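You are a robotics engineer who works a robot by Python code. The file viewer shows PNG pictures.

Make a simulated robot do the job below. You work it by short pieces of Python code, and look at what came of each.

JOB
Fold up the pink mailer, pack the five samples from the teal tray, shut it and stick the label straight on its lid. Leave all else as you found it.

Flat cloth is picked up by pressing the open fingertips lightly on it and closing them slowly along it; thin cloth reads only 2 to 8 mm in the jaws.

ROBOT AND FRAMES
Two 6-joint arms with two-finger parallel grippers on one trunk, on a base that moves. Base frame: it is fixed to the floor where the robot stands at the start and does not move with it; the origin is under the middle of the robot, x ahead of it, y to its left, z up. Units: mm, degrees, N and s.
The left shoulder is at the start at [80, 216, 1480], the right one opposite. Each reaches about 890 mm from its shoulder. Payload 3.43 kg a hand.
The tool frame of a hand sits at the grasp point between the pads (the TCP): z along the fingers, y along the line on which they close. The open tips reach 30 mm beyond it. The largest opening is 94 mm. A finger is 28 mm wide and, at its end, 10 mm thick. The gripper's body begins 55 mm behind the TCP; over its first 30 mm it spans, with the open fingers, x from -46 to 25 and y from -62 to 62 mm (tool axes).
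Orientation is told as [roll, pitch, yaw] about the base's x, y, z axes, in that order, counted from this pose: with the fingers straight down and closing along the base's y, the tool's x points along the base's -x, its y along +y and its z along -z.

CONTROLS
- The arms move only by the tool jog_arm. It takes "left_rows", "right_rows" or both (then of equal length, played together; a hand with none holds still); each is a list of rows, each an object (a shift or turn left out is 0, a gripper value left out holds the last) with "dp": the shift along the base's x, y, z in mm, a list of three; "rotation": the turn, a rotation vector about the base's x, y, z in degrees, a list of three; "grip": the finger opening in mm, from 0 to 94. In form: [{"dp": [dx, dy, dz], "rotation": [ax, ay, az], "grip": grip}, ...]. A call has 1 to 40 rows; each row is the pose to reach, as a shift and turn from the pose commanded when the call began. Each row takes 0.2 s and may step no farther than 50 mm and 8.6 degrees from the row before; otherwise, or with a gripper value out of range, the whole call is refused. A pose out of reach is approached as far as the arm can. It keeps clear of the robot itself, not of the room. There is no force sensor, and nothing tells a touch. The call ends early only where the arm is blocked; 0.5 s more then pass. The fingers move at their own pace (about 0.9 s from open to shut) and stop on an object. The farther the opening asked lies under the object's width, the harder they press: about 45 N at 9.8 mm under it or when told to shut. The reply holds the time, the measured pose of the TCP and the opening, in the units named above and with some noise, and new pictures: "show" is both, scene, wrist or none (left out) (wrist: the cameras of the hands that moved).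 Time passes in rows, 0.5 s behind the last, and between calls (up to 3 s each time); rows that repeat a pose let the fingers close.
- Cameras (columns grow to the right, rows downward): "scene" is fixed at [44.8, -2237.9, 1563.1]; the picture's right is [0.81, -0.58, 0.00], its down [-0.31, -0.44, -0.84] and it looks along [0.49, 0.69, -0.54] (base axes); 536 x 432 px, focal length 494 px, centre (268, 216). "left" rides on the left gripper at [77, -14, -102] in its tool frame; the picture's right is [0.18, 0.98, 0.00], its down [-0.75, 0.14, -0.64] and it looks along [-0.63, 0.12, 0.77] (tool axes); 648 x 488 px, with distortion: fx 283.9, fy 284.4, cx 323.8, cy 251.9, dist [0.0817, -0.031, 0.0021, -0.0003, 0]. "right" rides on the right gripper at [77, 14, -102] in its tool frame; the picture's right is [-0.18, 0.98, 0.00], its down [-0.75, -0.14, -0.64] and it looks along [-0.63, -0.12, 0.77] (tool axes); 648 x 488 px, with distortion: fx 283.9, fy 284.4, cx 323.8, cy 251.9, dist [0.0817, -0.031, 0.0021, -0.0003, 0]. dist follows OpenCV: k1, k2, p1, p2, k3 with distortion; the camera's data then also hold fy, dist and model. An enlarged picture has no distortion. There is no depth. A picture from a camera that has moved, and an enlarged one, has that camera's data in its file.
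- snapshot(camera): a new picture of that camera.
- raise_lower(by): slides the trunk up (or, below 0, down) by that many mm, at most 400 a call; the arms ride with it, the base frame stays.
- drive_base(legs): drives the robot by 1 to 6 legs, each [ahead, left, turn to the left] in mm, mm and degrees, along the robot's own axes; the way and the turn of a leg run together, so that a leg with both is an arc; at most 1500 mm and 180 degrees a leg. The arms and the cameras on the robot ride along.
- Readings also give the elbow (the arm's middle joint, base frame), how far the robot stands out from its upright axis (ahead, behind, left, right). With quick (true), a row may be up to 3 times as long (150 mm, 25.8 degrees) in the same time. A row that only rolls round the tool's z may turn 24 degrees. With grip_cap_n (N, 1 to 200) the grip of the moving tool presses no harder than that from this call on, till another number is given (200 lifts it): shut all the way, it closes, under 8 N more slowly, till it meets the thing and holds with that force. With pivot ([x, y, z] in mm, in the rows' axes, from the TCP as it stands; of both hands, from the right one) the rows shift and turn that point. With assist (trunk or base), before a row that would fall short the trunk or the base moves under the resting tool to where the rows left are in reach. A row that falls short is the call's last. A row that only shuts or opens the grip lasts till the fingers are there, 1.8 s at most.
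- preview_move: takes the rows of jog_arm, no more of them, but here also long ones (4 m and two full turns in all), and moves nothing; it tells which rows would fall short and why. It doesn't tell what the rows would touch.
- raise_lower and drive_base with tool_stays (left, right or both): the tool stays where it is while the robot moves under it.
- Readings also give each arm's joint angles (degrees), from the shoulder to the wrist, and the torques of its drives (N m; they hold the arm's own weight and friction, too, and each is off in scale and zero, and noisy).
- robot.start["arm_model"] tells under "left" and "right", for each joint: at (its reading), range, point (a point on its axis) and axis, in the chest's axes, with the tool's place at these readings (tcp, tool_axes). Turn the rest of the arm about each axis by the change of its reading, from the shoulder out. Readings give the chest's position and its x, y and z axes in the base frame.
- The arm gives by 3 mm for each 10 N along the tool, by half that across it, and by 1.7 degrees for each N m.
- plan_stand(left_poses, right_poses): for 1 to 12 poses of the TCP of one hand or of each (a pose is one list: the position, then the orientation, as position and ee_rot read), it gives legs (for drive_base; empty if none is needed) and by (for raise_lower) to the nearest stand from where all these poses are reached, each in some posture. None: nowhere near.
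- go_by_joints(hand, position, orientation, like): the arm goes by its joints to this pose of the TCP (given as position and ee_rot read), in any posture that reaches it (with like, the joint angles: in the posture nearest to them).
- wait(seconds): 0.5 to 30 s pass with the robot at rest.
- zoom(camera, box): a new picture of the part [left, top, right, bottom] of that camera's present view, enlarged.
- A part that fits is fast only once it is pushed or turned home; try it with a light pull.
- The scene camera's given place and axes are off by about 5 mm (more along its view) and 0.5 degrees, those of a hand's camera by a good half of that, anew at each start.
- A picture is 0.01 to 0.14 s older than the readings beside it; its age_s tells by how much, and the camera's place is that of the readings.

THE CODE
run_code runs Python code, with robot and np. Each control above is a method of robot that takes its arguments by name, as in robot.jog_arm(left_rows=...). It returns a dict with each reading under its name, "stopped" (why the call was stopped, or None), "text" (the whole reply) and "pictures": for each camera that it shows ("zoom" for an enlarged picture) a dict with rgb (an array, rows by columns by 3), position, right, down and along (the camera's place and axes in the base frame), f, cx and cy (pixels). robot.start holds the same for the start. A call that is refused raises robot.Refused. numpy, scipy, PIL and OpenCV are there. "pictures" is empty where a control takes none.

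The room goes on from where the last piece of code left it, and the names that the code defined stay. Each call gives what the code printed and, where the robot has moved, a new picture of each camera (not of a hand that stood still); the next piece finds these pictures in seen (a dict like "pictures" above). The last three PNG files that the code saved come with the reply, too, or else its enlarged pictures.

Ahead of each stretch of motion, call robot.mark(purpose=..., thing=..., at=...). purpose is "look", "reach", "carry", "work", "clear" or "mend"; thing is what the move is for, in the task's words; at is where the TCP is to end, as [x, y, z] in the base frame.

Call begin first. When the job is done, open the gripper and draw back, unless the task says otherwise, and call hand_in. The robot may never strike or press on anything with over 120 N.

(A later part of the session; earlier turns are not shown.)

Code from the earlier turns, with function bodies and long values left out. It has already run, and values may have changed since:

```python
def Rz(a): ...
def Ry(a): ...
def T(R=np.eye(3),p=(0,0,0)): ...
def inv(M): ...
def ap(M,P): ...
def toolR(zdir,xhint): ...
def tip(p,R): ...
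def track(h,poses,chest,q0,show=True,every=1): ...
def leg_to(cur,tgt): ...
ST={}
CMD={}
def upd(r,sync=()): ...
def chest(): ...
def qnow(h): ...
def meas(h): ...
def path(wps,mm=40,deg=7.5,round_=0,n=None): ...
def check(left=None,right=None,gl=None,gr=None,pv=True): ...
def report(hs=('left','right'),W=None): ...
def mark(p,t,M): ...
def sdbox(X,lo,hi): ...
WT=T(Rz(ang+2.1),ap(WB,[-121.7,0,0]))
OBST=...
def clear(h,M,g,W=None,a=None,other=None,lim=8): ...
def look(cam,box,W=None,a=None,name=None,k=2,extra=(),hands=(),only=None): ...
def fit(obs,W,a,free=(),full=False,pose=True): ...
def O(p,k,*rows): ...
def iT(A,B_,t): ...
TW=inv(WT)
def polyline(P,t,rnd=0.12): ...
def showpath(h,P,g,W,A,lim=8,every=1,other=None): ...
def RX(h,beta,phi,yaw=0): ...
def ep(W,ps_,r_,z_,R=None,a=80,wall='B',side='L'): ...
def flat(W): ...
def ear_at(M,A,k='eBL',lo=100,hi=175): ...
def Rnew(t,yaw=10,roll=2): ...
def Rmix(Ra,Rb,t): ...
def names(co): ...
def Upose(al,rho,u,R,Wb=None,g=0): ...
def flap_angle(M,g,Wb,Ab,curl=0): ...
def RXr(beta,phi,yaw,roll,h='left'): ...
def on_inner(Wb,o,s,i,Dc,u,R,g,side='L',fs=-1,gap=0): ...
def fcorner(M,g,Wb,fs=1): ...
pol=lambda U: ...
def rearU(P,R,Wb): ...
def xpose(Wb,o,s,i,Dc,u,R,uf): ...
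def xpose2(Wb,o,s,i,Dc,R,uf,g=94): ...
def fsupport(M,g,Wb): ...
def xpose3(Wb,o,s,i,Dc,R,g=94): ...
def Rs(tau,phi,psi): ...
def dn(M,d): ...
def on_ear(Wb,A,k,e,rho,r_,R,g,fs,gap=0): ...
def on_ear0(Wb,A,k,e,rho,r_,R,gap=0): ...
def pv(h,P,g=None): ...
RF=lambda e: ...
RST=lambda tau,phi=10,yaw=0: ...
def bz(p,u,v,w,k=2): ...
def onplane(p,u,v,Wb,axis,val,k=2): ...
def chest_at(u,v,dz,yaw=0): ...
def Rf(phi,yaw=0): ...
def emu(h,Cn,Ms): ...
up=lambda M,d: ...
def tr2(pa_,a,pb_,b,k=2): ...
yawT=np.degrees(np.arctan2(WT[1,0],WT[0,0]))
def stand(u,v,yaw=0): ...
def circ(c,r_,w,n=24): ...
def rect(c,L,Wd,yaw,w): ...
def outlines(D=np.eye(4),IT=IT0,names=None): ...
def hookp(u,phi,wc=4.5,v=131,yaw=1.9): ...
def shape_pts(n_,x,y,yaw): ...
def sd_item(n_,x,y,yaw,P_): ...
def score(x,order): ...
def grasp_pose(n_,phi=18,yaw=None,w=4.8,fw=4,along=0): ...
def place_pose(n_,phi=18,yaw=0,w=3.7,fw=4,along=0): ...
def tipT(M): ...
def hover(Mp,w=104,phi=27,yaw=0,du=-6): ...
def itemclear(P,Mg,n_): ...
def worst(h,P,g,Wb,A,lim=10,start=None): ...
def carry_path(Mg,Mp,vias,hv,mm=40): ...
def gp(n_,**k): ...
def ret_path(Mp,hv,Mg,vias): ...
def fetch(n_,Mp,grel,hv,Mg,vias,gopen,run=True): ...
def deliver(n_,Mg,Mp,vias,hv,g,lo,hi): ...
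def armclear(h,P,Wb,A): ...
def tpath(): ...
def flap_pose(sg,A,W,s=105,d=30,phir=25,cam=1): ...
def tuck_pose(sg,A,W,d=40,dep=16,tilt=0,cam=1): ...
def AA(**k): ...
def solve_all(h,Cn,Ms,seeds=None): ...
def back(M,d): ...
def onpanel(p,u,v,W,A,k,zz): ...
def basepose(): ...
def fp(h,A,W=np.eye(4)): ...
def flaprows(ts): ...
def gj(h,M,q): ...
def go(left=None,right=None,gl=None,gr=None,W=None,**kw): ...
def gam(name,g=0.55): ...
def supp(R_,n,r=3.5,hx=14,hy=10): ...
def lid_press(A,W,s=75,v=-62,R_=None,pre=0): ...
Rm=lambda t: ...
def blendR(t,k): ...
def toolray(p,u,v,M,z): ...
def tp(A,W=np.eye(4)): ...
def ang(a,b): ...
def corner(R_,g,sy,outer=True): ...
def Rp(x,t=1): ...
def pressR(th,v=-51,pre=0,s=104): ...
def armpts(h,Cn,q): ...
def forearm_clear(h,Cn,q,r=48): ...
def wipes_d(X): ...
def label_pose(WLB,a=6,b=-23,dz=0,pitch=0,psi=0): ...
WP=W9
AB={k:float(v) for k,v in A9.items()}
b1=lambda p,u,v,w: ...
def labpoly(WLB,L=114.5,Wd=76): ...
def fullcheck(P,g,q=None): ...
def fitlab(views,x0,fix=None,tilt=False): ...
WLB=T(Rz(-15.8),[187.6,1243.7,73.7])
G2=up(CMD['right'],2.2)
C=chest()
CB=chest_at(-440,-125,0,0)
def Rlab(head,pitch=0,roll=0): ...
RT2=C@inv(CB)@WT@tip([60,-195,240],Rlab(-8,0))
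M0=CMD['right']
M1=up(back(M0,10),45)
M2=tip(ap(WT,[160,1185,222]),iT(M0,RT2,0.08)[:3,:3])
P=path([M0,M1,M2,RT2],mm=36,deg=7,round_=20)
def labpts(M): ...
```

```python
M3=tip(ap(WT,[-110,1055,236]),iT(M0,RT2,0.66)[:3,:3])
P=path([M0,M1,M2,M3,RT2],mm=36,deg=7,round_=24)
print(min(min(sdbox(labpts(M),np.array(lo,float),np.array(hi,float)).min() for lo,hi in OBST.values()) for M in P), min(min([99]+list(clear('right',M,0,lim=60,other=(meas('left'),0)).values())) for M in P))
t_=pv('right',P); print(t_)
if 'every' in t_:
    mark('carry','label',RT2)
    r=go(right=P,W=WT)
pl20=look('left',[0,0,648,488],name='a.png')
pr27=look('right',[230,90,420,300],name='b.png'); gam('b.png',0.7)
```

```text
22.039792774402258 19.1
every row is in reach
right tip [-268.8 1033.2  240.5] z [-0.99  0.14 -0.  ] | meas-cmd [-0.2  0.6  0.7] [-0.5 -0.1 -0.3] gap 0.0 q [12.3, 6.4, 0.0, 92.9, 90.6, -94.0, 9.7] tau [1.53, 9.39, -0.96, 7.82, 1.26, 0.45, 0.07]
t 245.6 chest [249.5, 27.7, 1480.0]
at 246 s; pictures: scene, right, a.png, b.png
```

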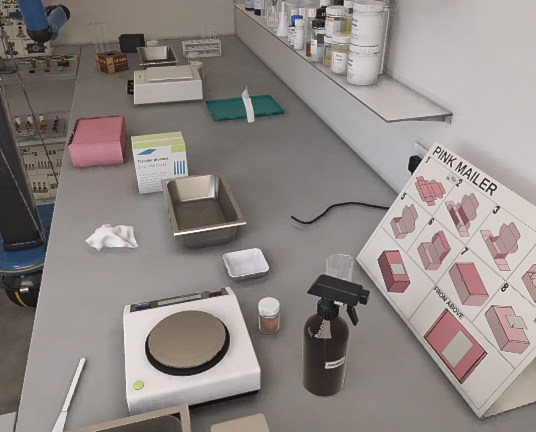

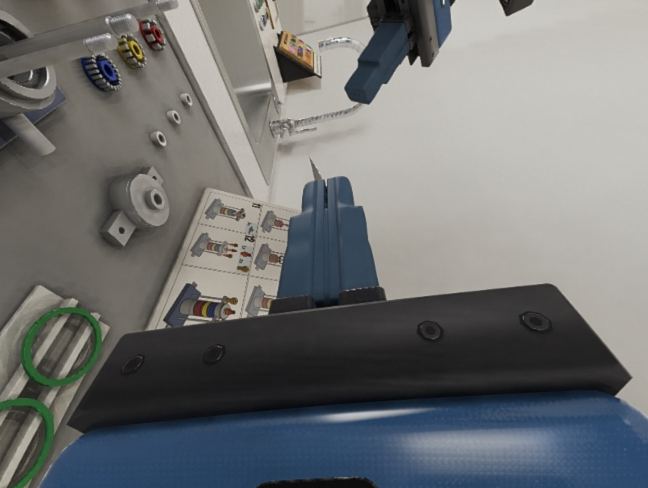

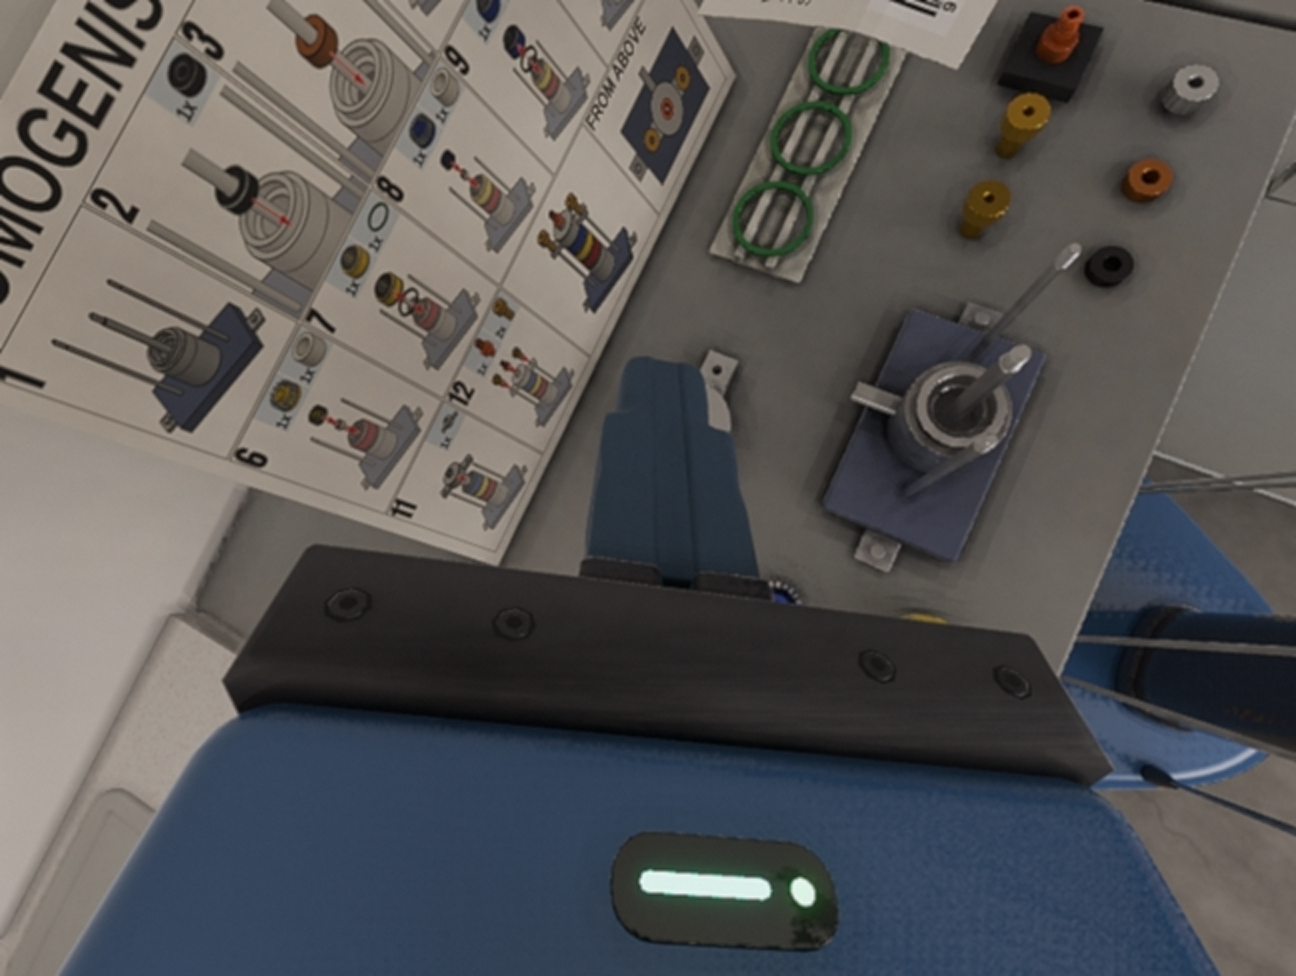

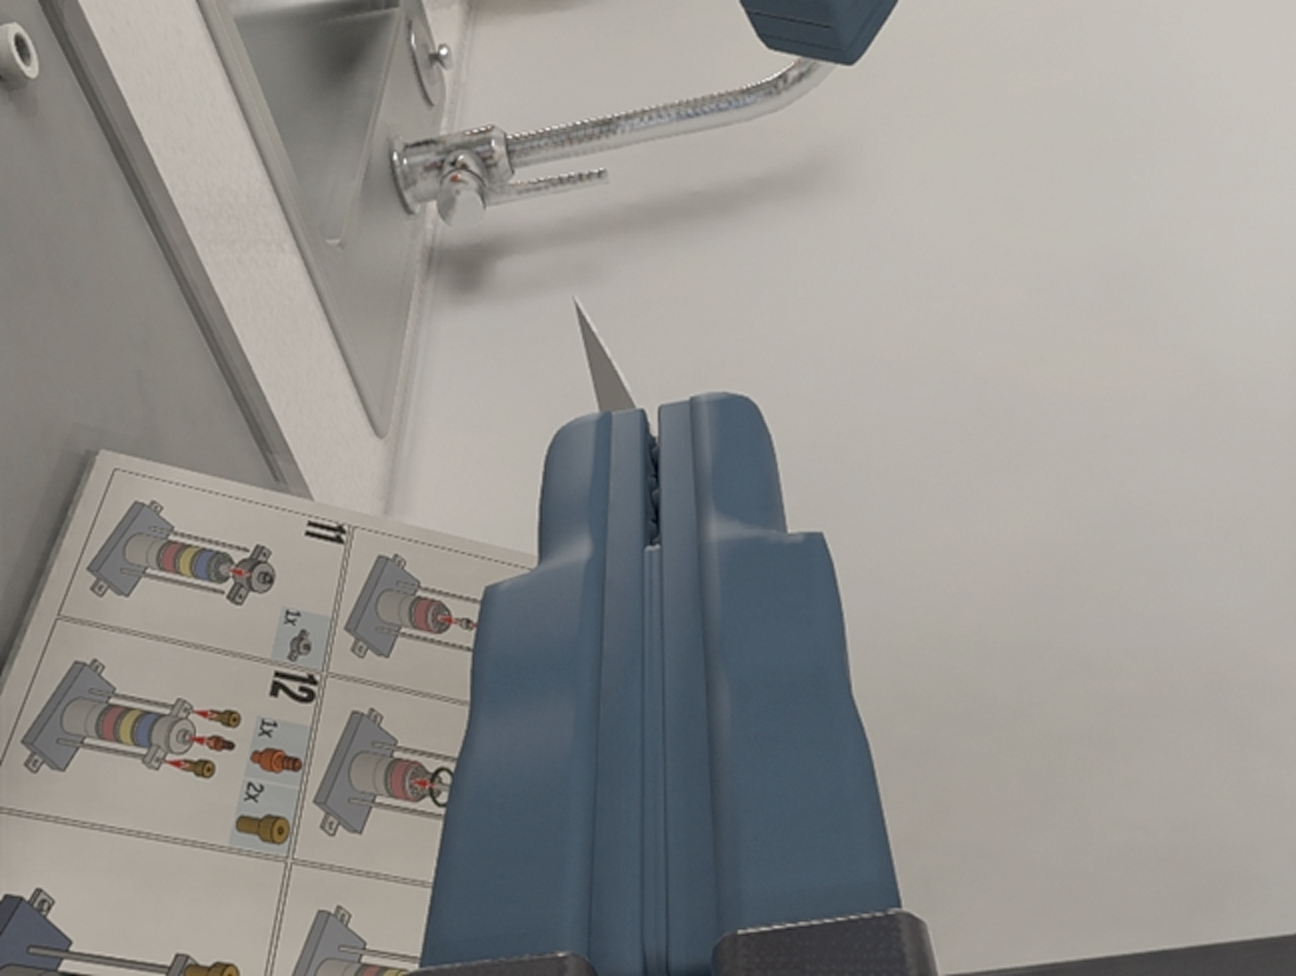

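```python
s1=stand(-440,180,90); s2=stand(-440,-125,0)
lgs=[leg_to(basepose(),s1),leg_to(s1,s2)]; print(lgs)
mark('carry','label',WP@tip([-54,-42,95],Rlab(0)))
r=robot.drive_base(legs=lgs); upd(r,('left','right')); print(r['stopped']); report(('left','right'),WP); print(ap(TW,ST['chest position']),basepose()[2]-yawT)
pl21=look('left',[0,0,648,488],WP,AB,name='a.png',only=['lid'])
pr28=look('right',[230,90,420,300],name='b.png'); gam('b.png',0.7)
ps23=look('scene',[45,60,140,175],WP,AB,name='c.png',only=['lid'])
```

```text
[[-352.08825103395054, 101.65653669145414, -0.020781229936602585], [-239.54643983622185, -239.5464398362217, -90.0]]
None
left tip [-32.1 141.9 270.5] z [ 0.48 -0.58 -0.66] | meas-cmd [0. 0. 0.] [0. 0. 0.] gap 0.2 q [11.4, 11.0, 0.0, 122.4, -134.4, 103.8, -66.9] tau [2.13, 8.74, 0.02, 6.53, 0.41, -0.31, -0.23]
right tip [-45.8 -70.  240.5] z [ 0.05  1.   -0.  ] | meas-cmd [0. 0. 0.] [0. 0. 0.] gap 0.0 q [12.4, 6.7, 0.0, 92.6, 90.6, -94.5, 9.4] tau [0.95, 9.5, -0.85, 7.55, 1.37, 0.44, 0.05]
t 252.2 chest [-66.7, -555.4, 1479.7]
[-433.22 -124.4   581.1 ] 1.2567920437622
at 252 s; pictures: scene, right, left, a.png, b.png, c.png
```

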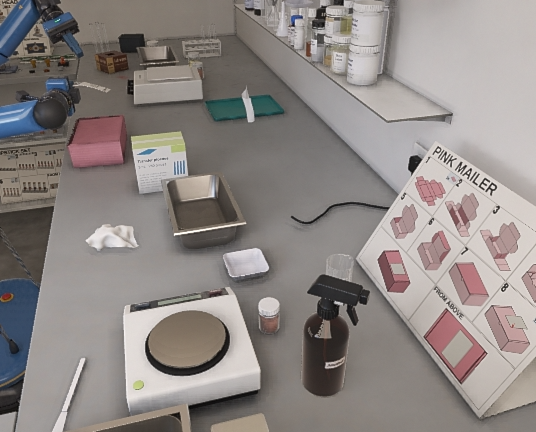

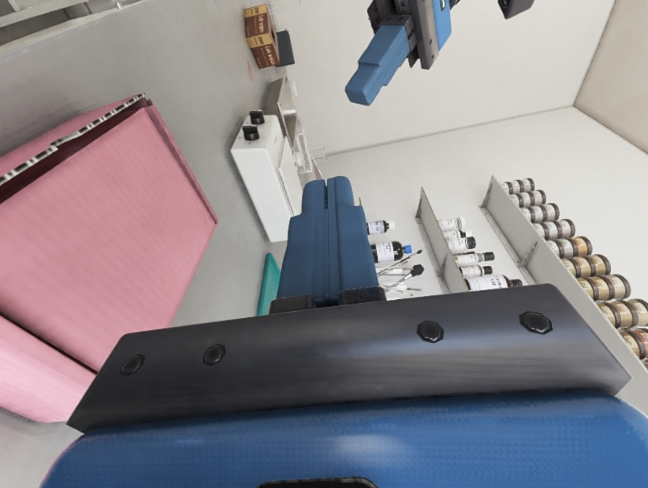

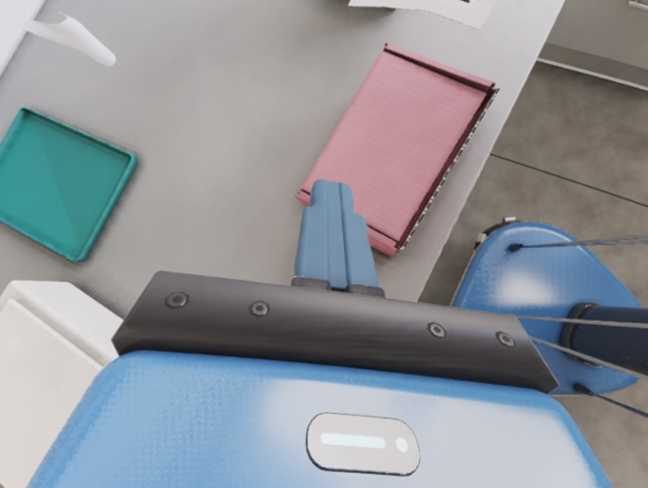

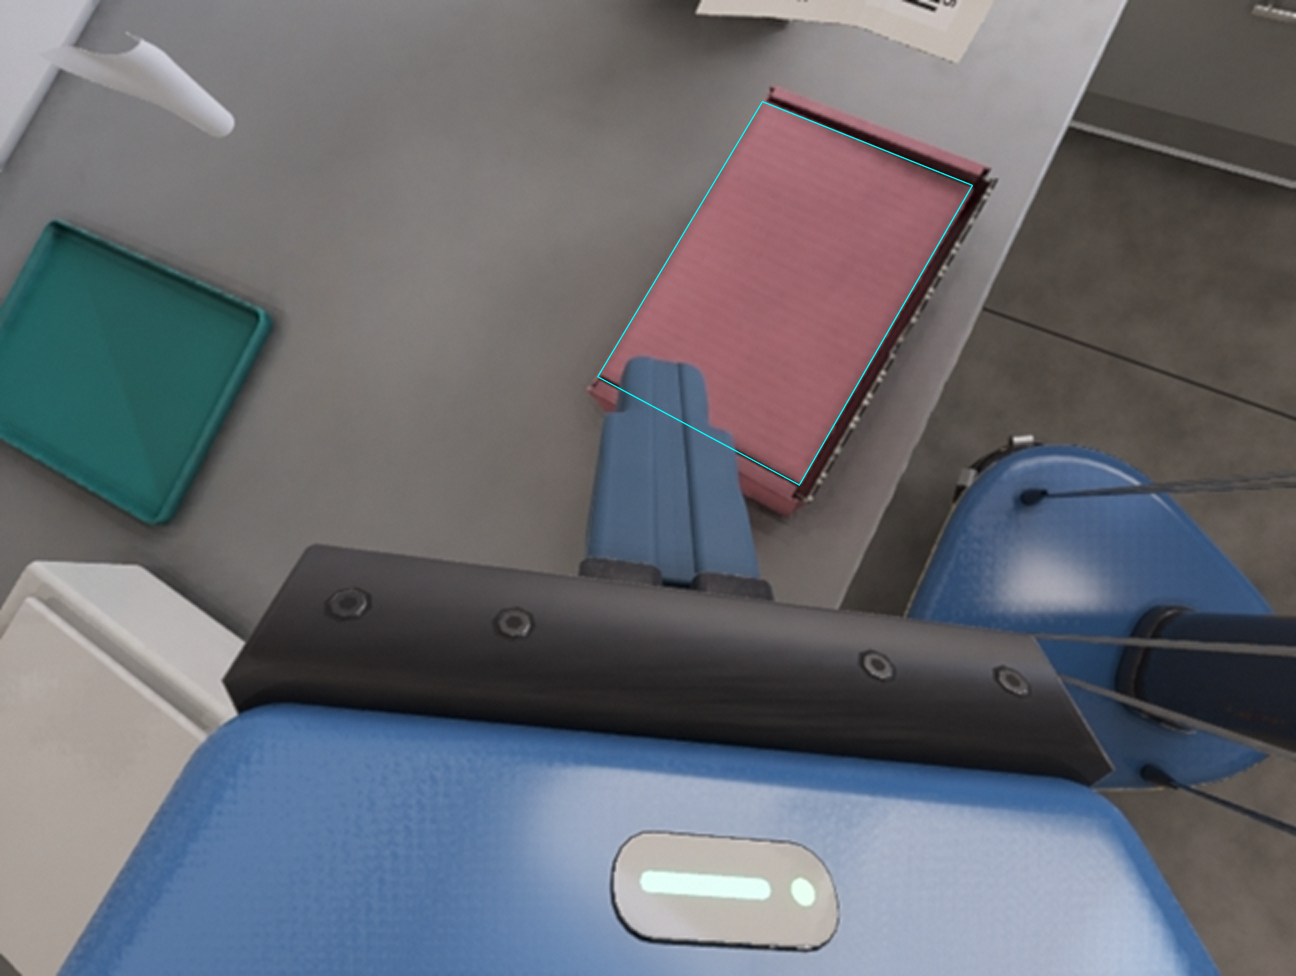

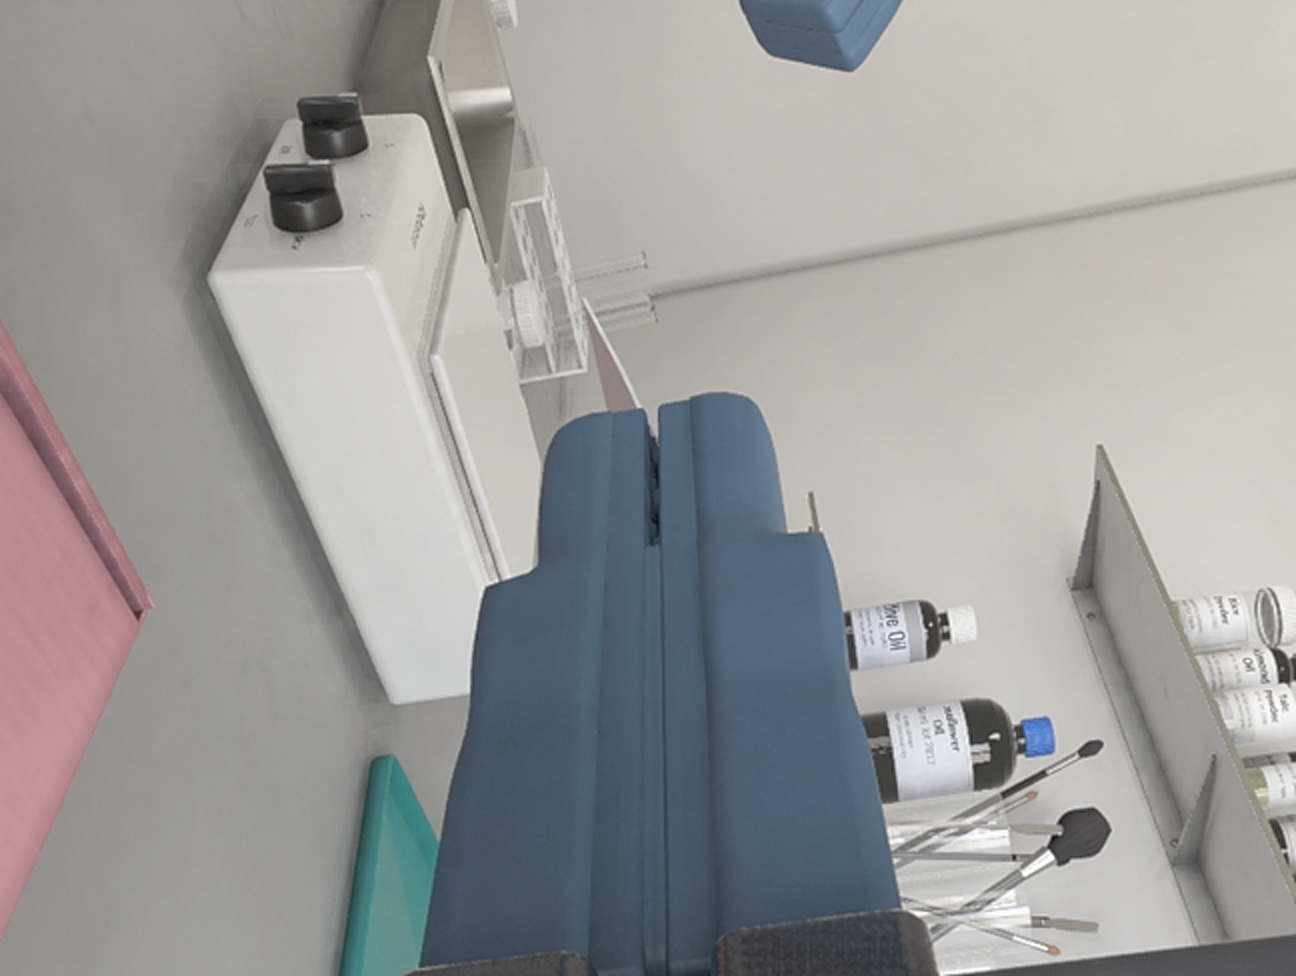

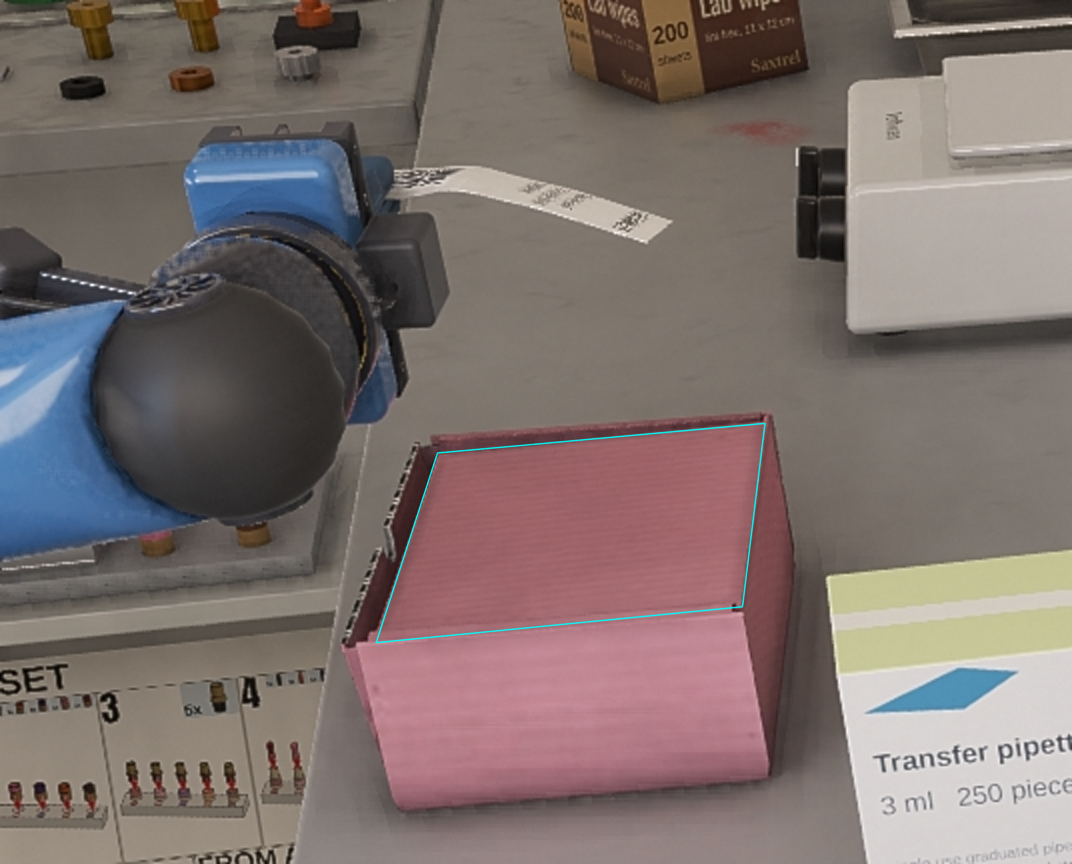

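```python
W10,A10=fit(O(pl21,2,(771,88,'oR',(72.7,-184,0)),(989,169,'oR',(-72.7,-184,0)),(996,181,'front',(-142.5,-110.3,1.35)),(807,498,'front',(-142.5,110.3,1.35)),(588,390,'oL',(72.7,184,0)),(797,497,'oL',(-72.7,184,0))),WP,AB,['front'])
RH=WP@tip([-53,-42,73+58],Rlab(0,0))
LPb=toolR([0.30,-0.55,-0.78],[0,-0.8,0.6])
LH=WP@tip([18,72,160],LPb)
PR=path([CMD['right'],RH],mm=25,deg=7); PLl=path([CMD['left'],LH],mm=40,deg=7,n=len(PR))
check(left=PLl,right=PR)
print(clear('right',RH,0,WP,AB,other=(LH,0),lim=30),clear('left',LH,0,WP,AB,lim=30))
for dz in (25,20,17): print(dz,clear('right',WP@tip([-53,-42,72+dz],Rlab(0,0)),0,WP,AB,lim=14))
```

```text
shift [ 0.01 -0.71 -0.27  0.    0.    0.  ] {'front': np.float64(84.5)} res mm [1.8 0.9 2.  1.9 0.9 3.3]
left 5 rows; margin 13 maxstep [3. 2. 6. 3. 2. 2.] err 0.0 end [  -2.   16.   99. -145.   95.  -78.]
right 5 rows; margin 21 maxstep [1. 1. 6. 0. 0. 4.] err 0.0 end [  9.   9.  69.  89. -93. -11.]
every row is in reach
{'rail/front': 15.3, 'rail/lid': 22.1, 'rail/tuck': 26.6, 'rail/eFR': 15.3, 'rail/dR': 22.1, 'rail/oR': 12.6, 'rail/sR': 12.6, 'rail/iR': 19.1} {}
25 {'fin-1/front': 12.4, 'fin-1/lid': 9.5, 'fin-1/tuck': 10.2, 'fin-1/eFR': 8.5, 'fin-1/dR': 9.5, 'fin-1/oR': 7.3, 'rail/oR': 12.6, 'fin-1/sR': 7.1, 'rail/sR': 12.6, 'fin-1/iR': 7.1}
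20 {'tip-1/front': 13.1, 'fin-1/front': 9.9, 'tip-1/lid': 10.5, 'fin-1/lid': 4.5, 'tip-1/tuck': 11.2, 'fin-1/tuck': 5.4, 'fin-1/eFR': 3.5, 'fin-1/dR': 4.5, 'fin-1/oR': 2.3, 'rail/oR': 12.6, 'fin-1/sR': 2.1, 'rail/sR': 12.6, 'fin-1/iR': 2.1}
17 {'tip-1/front': 11.2, 'fin-1/front': 9.2, 'tip-1/lid': 7.5, 'fin-1/lid': 1.5, 'tip-1/tuck': 8.3, 'fin-1/tuck': 2.6, 'fin-1/eFR': 0.5, 'fin-1/dR': 1.5, 'fin-1/oR': -0.7, 'rail/oR': 12.6, 'fin-1/sR': -0.9, 'rail/sR': 12.6, 'fin-1/iR': -0.9}
at 252 s; pictures: scene
```

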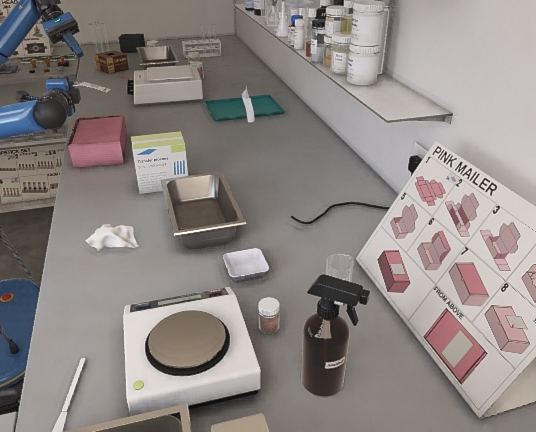

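```python
mark('carry','label',RH)
r=go(left=PLl,right=PR,W=WP)
def tgt(w=72.5): return ap(WP,np.array([[-57.7,-58,w],[56.8,-58,w],[56.8,18,w],[-57.7,18,w],[-57.7,-58,w]]))
pl22=look('left',[140,0,540,300],WP,AB,name='a.png',only=['lid'],extra=[tgt()])
ps24=look('scene',[60,95,135,160],WP,AB,name='c.png',only=['lid'],extra=[tgt()])
pr29=look('right',[60,60,420,330],WP,AB,name='b.png',only=['lid'],extra=[tgt()])
```

```text
left tip [ 19.9  72.9 159. ] z [ 0.3  -0.55 -0.78] | meas-cmd [ 1.8  0.9 -1.1] [-0.2  0.   0.1] gap 0.2 q [-1.7, 16.0, 0.0, 98.7, -145.3, 94.8, -78.0] tau [3.09, 10.56, 0.51, 8.12, 0.43, -0.14, -0.23]
right tip [-53.1 -39.5 130.8] z [-0.  1. -0.] | meas-cmd [-0.1  2.5 -0.2] [-0. -0.  0.] gap 0.0 q [8.2, 9.4, 0.0, 69.2, 89.3, -93.2, -11.3] tau [1.13, 9.51, -0.83, 7.32, 1.24, 0.04, 0.08]
t 253.8 chest [-66.2, -554.9, 1479.7]
at 254 s; pictures: scene, right, left, a.png, c.png, b.png
```

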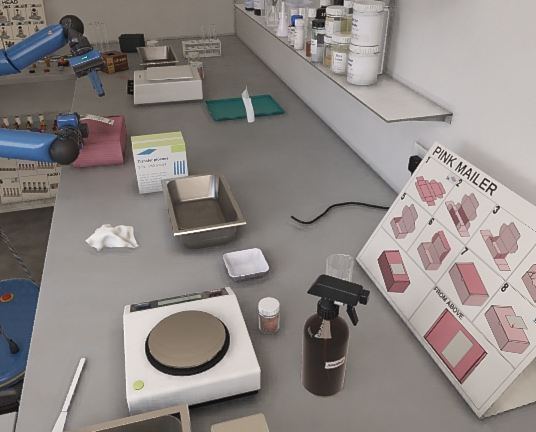

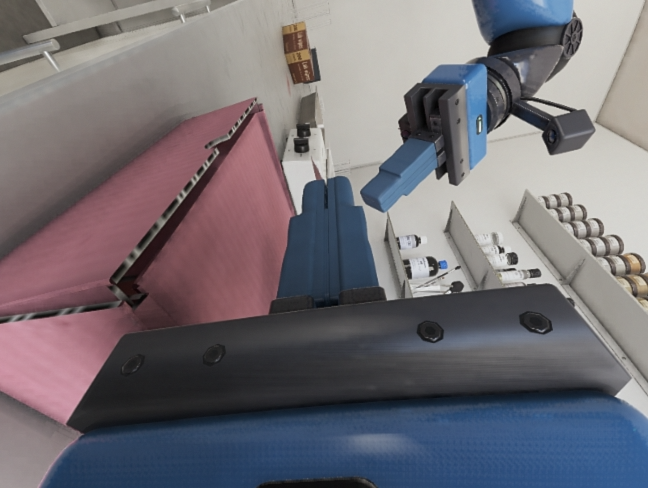

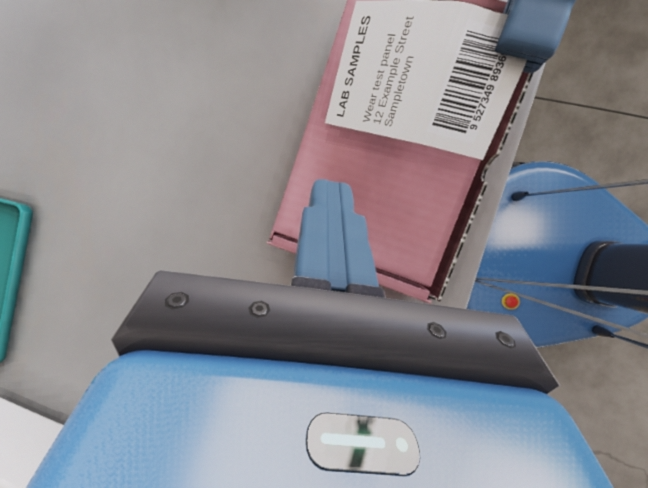

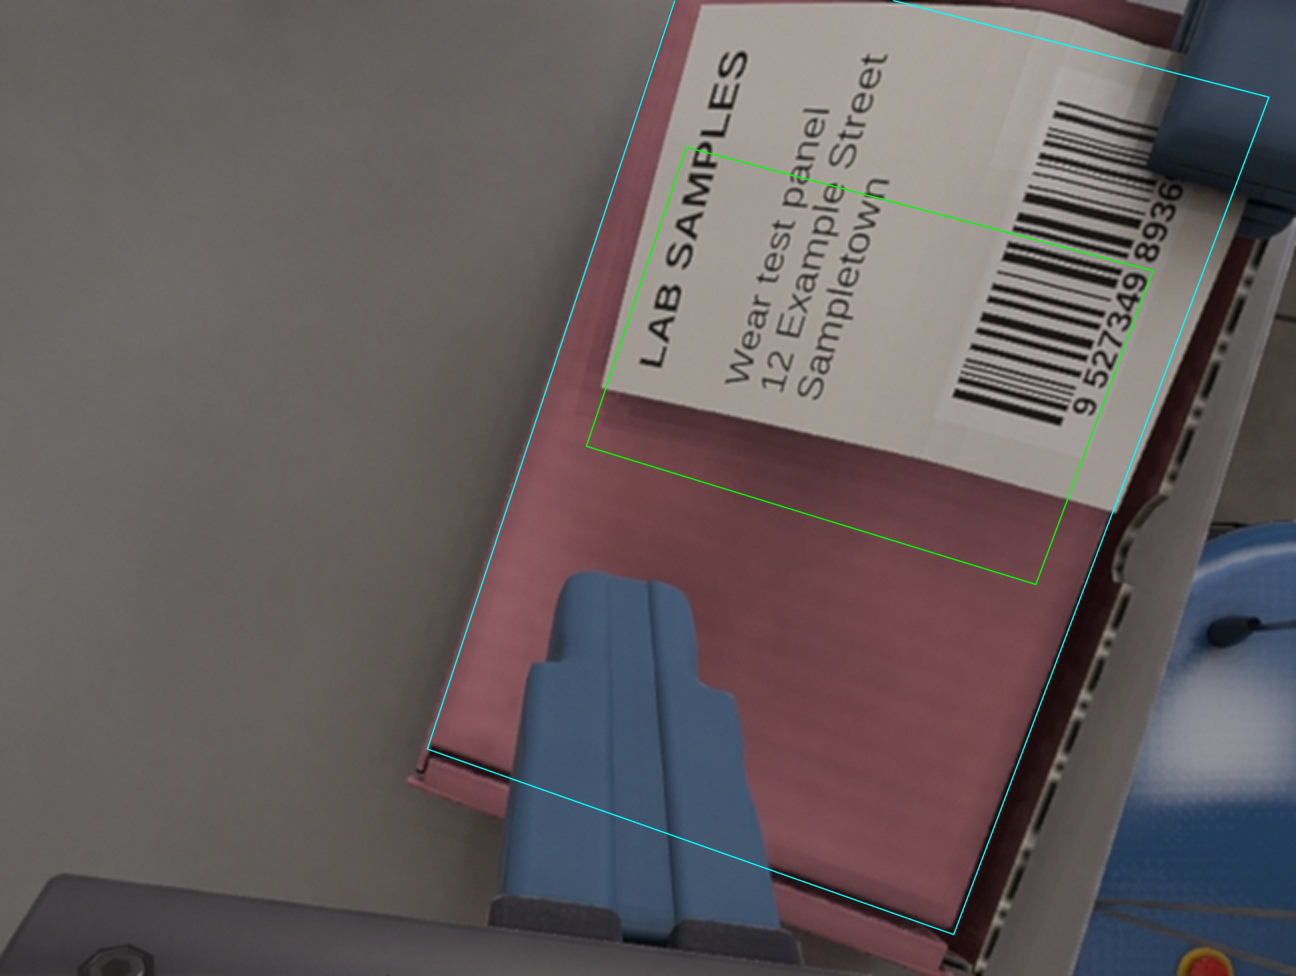

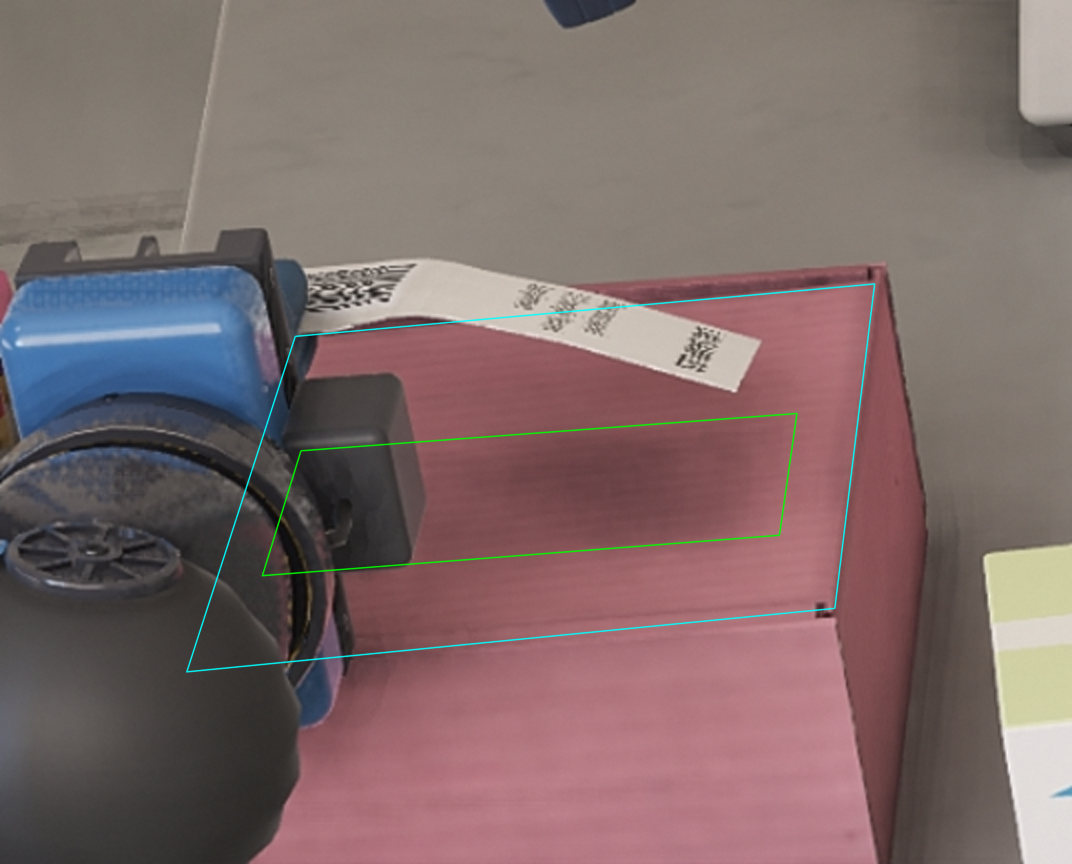

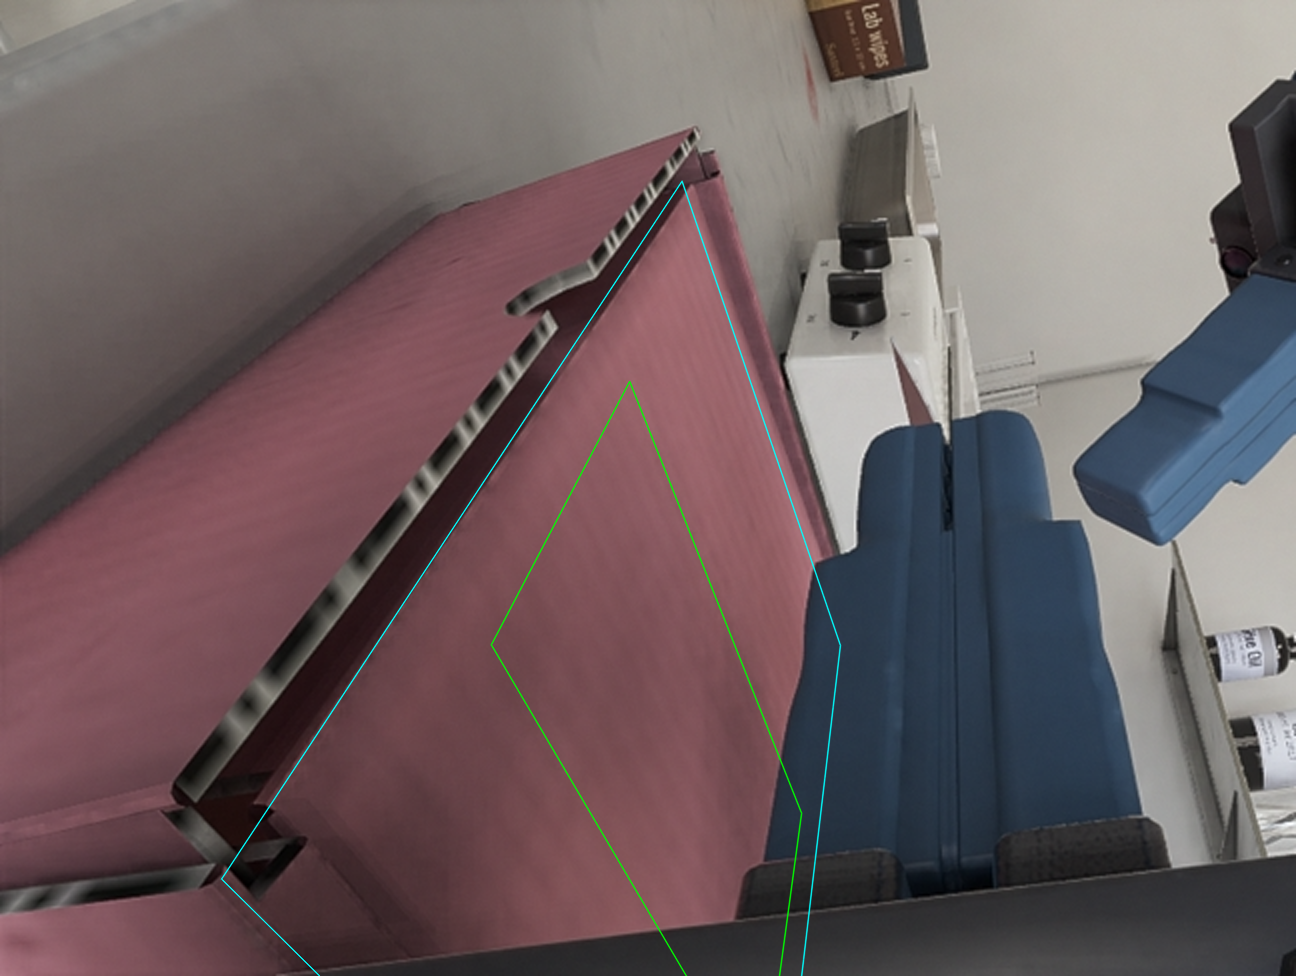

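```python
def trW(pa_,a,pb_,b):
    X,e=tr2(pa_,a,pb_,b); return ap(inv(WP)@WT,X),e
FLc,e1=trW(pl22,(602,387),ps24,(762,341)); FRc,e2=trW(pl22,(702,4),ps24,(737,392)); NLc,e3=trW(pl22,(1116,513),pr29,(892,342))
KL,e4=trW(pl22,(915,457),ps24,(440,261)); KR,e5=trW(pl22,(1040,12),ps24,(400,316))
for n_,X,e in(('far L',FLc,e1),('far R',FRc,e2),('near L',NLc,e3),('kink L',KL,e4),('kink R',KR,e5)): print(n_,X,e)
d=FLc-FRc; print('far edge',np.linalg.norm(d),'yaw',np.degrees(np.arctan2(-d[0],d[1])),'roll',np.degrees(np.arcsin(d[2]/np.linalg.norm(d))))
d=KL-KR; print('kink',np.linalg.norm(d),'yaw',np.degrees(np.arctan2(-d[0],d[1])),'roll',np.degrees(np.arcsin(d[2]/np.linalg.norm(d))))
print('left edge parts',np.linalg.norm(KL-NLc),np.linalg.norm(FLc-KL),[np.degrees(np.arctan2(x[1],x[0])) for x in (KL-NLc,FLc-KL)])
print('near edge at the finger',[onplane(pl22,1248,200,WP,2,w) for w in (127,130)])
print('lid edges as the left camera sees them',onplane(pl22,432,746,WP,2,73.7),onplane(pl22,674,0,WP,2,73.7),'front',onplane(pl22,950,925,WP,2,70.5),onplane(pl22,1112,515,WP,2,70.5))
```

```text
far L [52.44 10.54 94.  ] [0.1 0.1]
far R [ 53.83 -63.53 109.9 ] [0. 0.]
near L [-56.6   15.16 120.3 ] [0.6 0.6]
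kink L [-17.39  14.74 117.8 ] [0.3 0.3]
kink R [-13.46 -59.76 132.  ] [2.6 2.6]
far edge 75.76978289529411 yaw 1.0774656719851878 roll -12.113338541843197
kink 75.94603347114318 yaw 3.0173892159052493 roll -10.776293654089718
left edge parts 39.294528881257754 73.89343678568481 [np.float64(-0.6021162947810436), np.float64(-3.4412213461441614)]
near edge at the finger [array([-56.52, -40.67, 127.  ]), array([-55.67, -38.59, 130.  ])]
lid edges as the left camera sees them [ 70.03 102.24  73.7 ] [ 71.17 -89.9   73.7 ] front [-67.25 101.51  70.5 ] [-68.94  -3.2   70.5 ]
at 254 s; pictures: none, as the robot has not moved
```

```python
bias=np.array([-0.1,2.5,-0.2])
def Rpl(u,v,w): return WP@tip(np.array([u,v,w])-bias,Rlab(-0.8,0))
PR=[Rpl(-49,-34,118),Rpl(-48,-33,109),Rpl(-49,-35.5,102),Rpl(-50,-38,95)]
def Lpress(u,v,dz,g=0,R_=None):
    R_=LPb if R_ is None else R_; wl=73.6-(70-u)*0.022
    return WP@tip(np.array([u,v,wl+dz])-supp(R_,np.array([0,0,1.]),hy=10+g/2),R_)
LH2=Lpress(36,2,40); PLl=path([CMD['left'],LH2],mm=40,deg=7,n=4)
print(clear('left',Lpress(38,-20,0),0,WP,AB,other=(PR[-1],0),lim=20)); check(left=PLl,right=PR)
mark('carry','label',PR[-1])
r=go(left=PLl,right=PR,W=WP)
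pl23=look('left',[140,0,600,340],WP,AB,name='a.png',only=['lid'],extra=[tgt()])
ps25=look('scene',[60,100,135,160],WP,AB,name='c.png',only=['lid'],extra=[tgt()])
pr30=look('right',[160,100,420,330],name='b.png')
```

```text
{'tip-1/back': 15.6, 'tip-1/lid': 0.4, 'fin-1/lid': 17.6, 'tip+1/lid': -0.9, 'fin+1/lid': 13.9}
left 4 rows; margin 15 maxstep [3. 1. 3. 1. 3. 1.] err 0.0 end [ -12.   19.   88. -149.   83.  -74.]
right 4 rows; margin 23 maxstep [0. 1. 4. 0. 1. 3.] err 0.0 end [  8.  12.  59.  89. -92. -19.]
every row is in reach
left tip [ 45.7  -7.8 121.7] z [ 0.3  -0.55 -0.78] | meas-cmd [ 2.3 -0.4  0.4] [-0.2  0.   0.1] gap 0.2 q [-11.9, 18.9, 0.0, 87.4, -149.0, 82.5, -74.5] tau [2.53, 11.11, 0.21, 8.07, 0.43, -0.14, -0.25]
right tip [-49.8 -39.2  95.6] z [ 0.01  1.   -0.  ] | meas-cmd [0.1 1.3 0.5] [-0.1  0.1 -0.1] gap 0.0 q [8.1, 12.1, 0.0, 58.7, 89.2, -92.0, -19.1] tau [0.82, 9.84, -1.02, 7.02, 1.29, -0.09, 0.13]
t 255.2 chest [-66.0, -555.5, 1480.8]
at 255 s; pictures: scene, right, left, a.png, c.png, b.png
```

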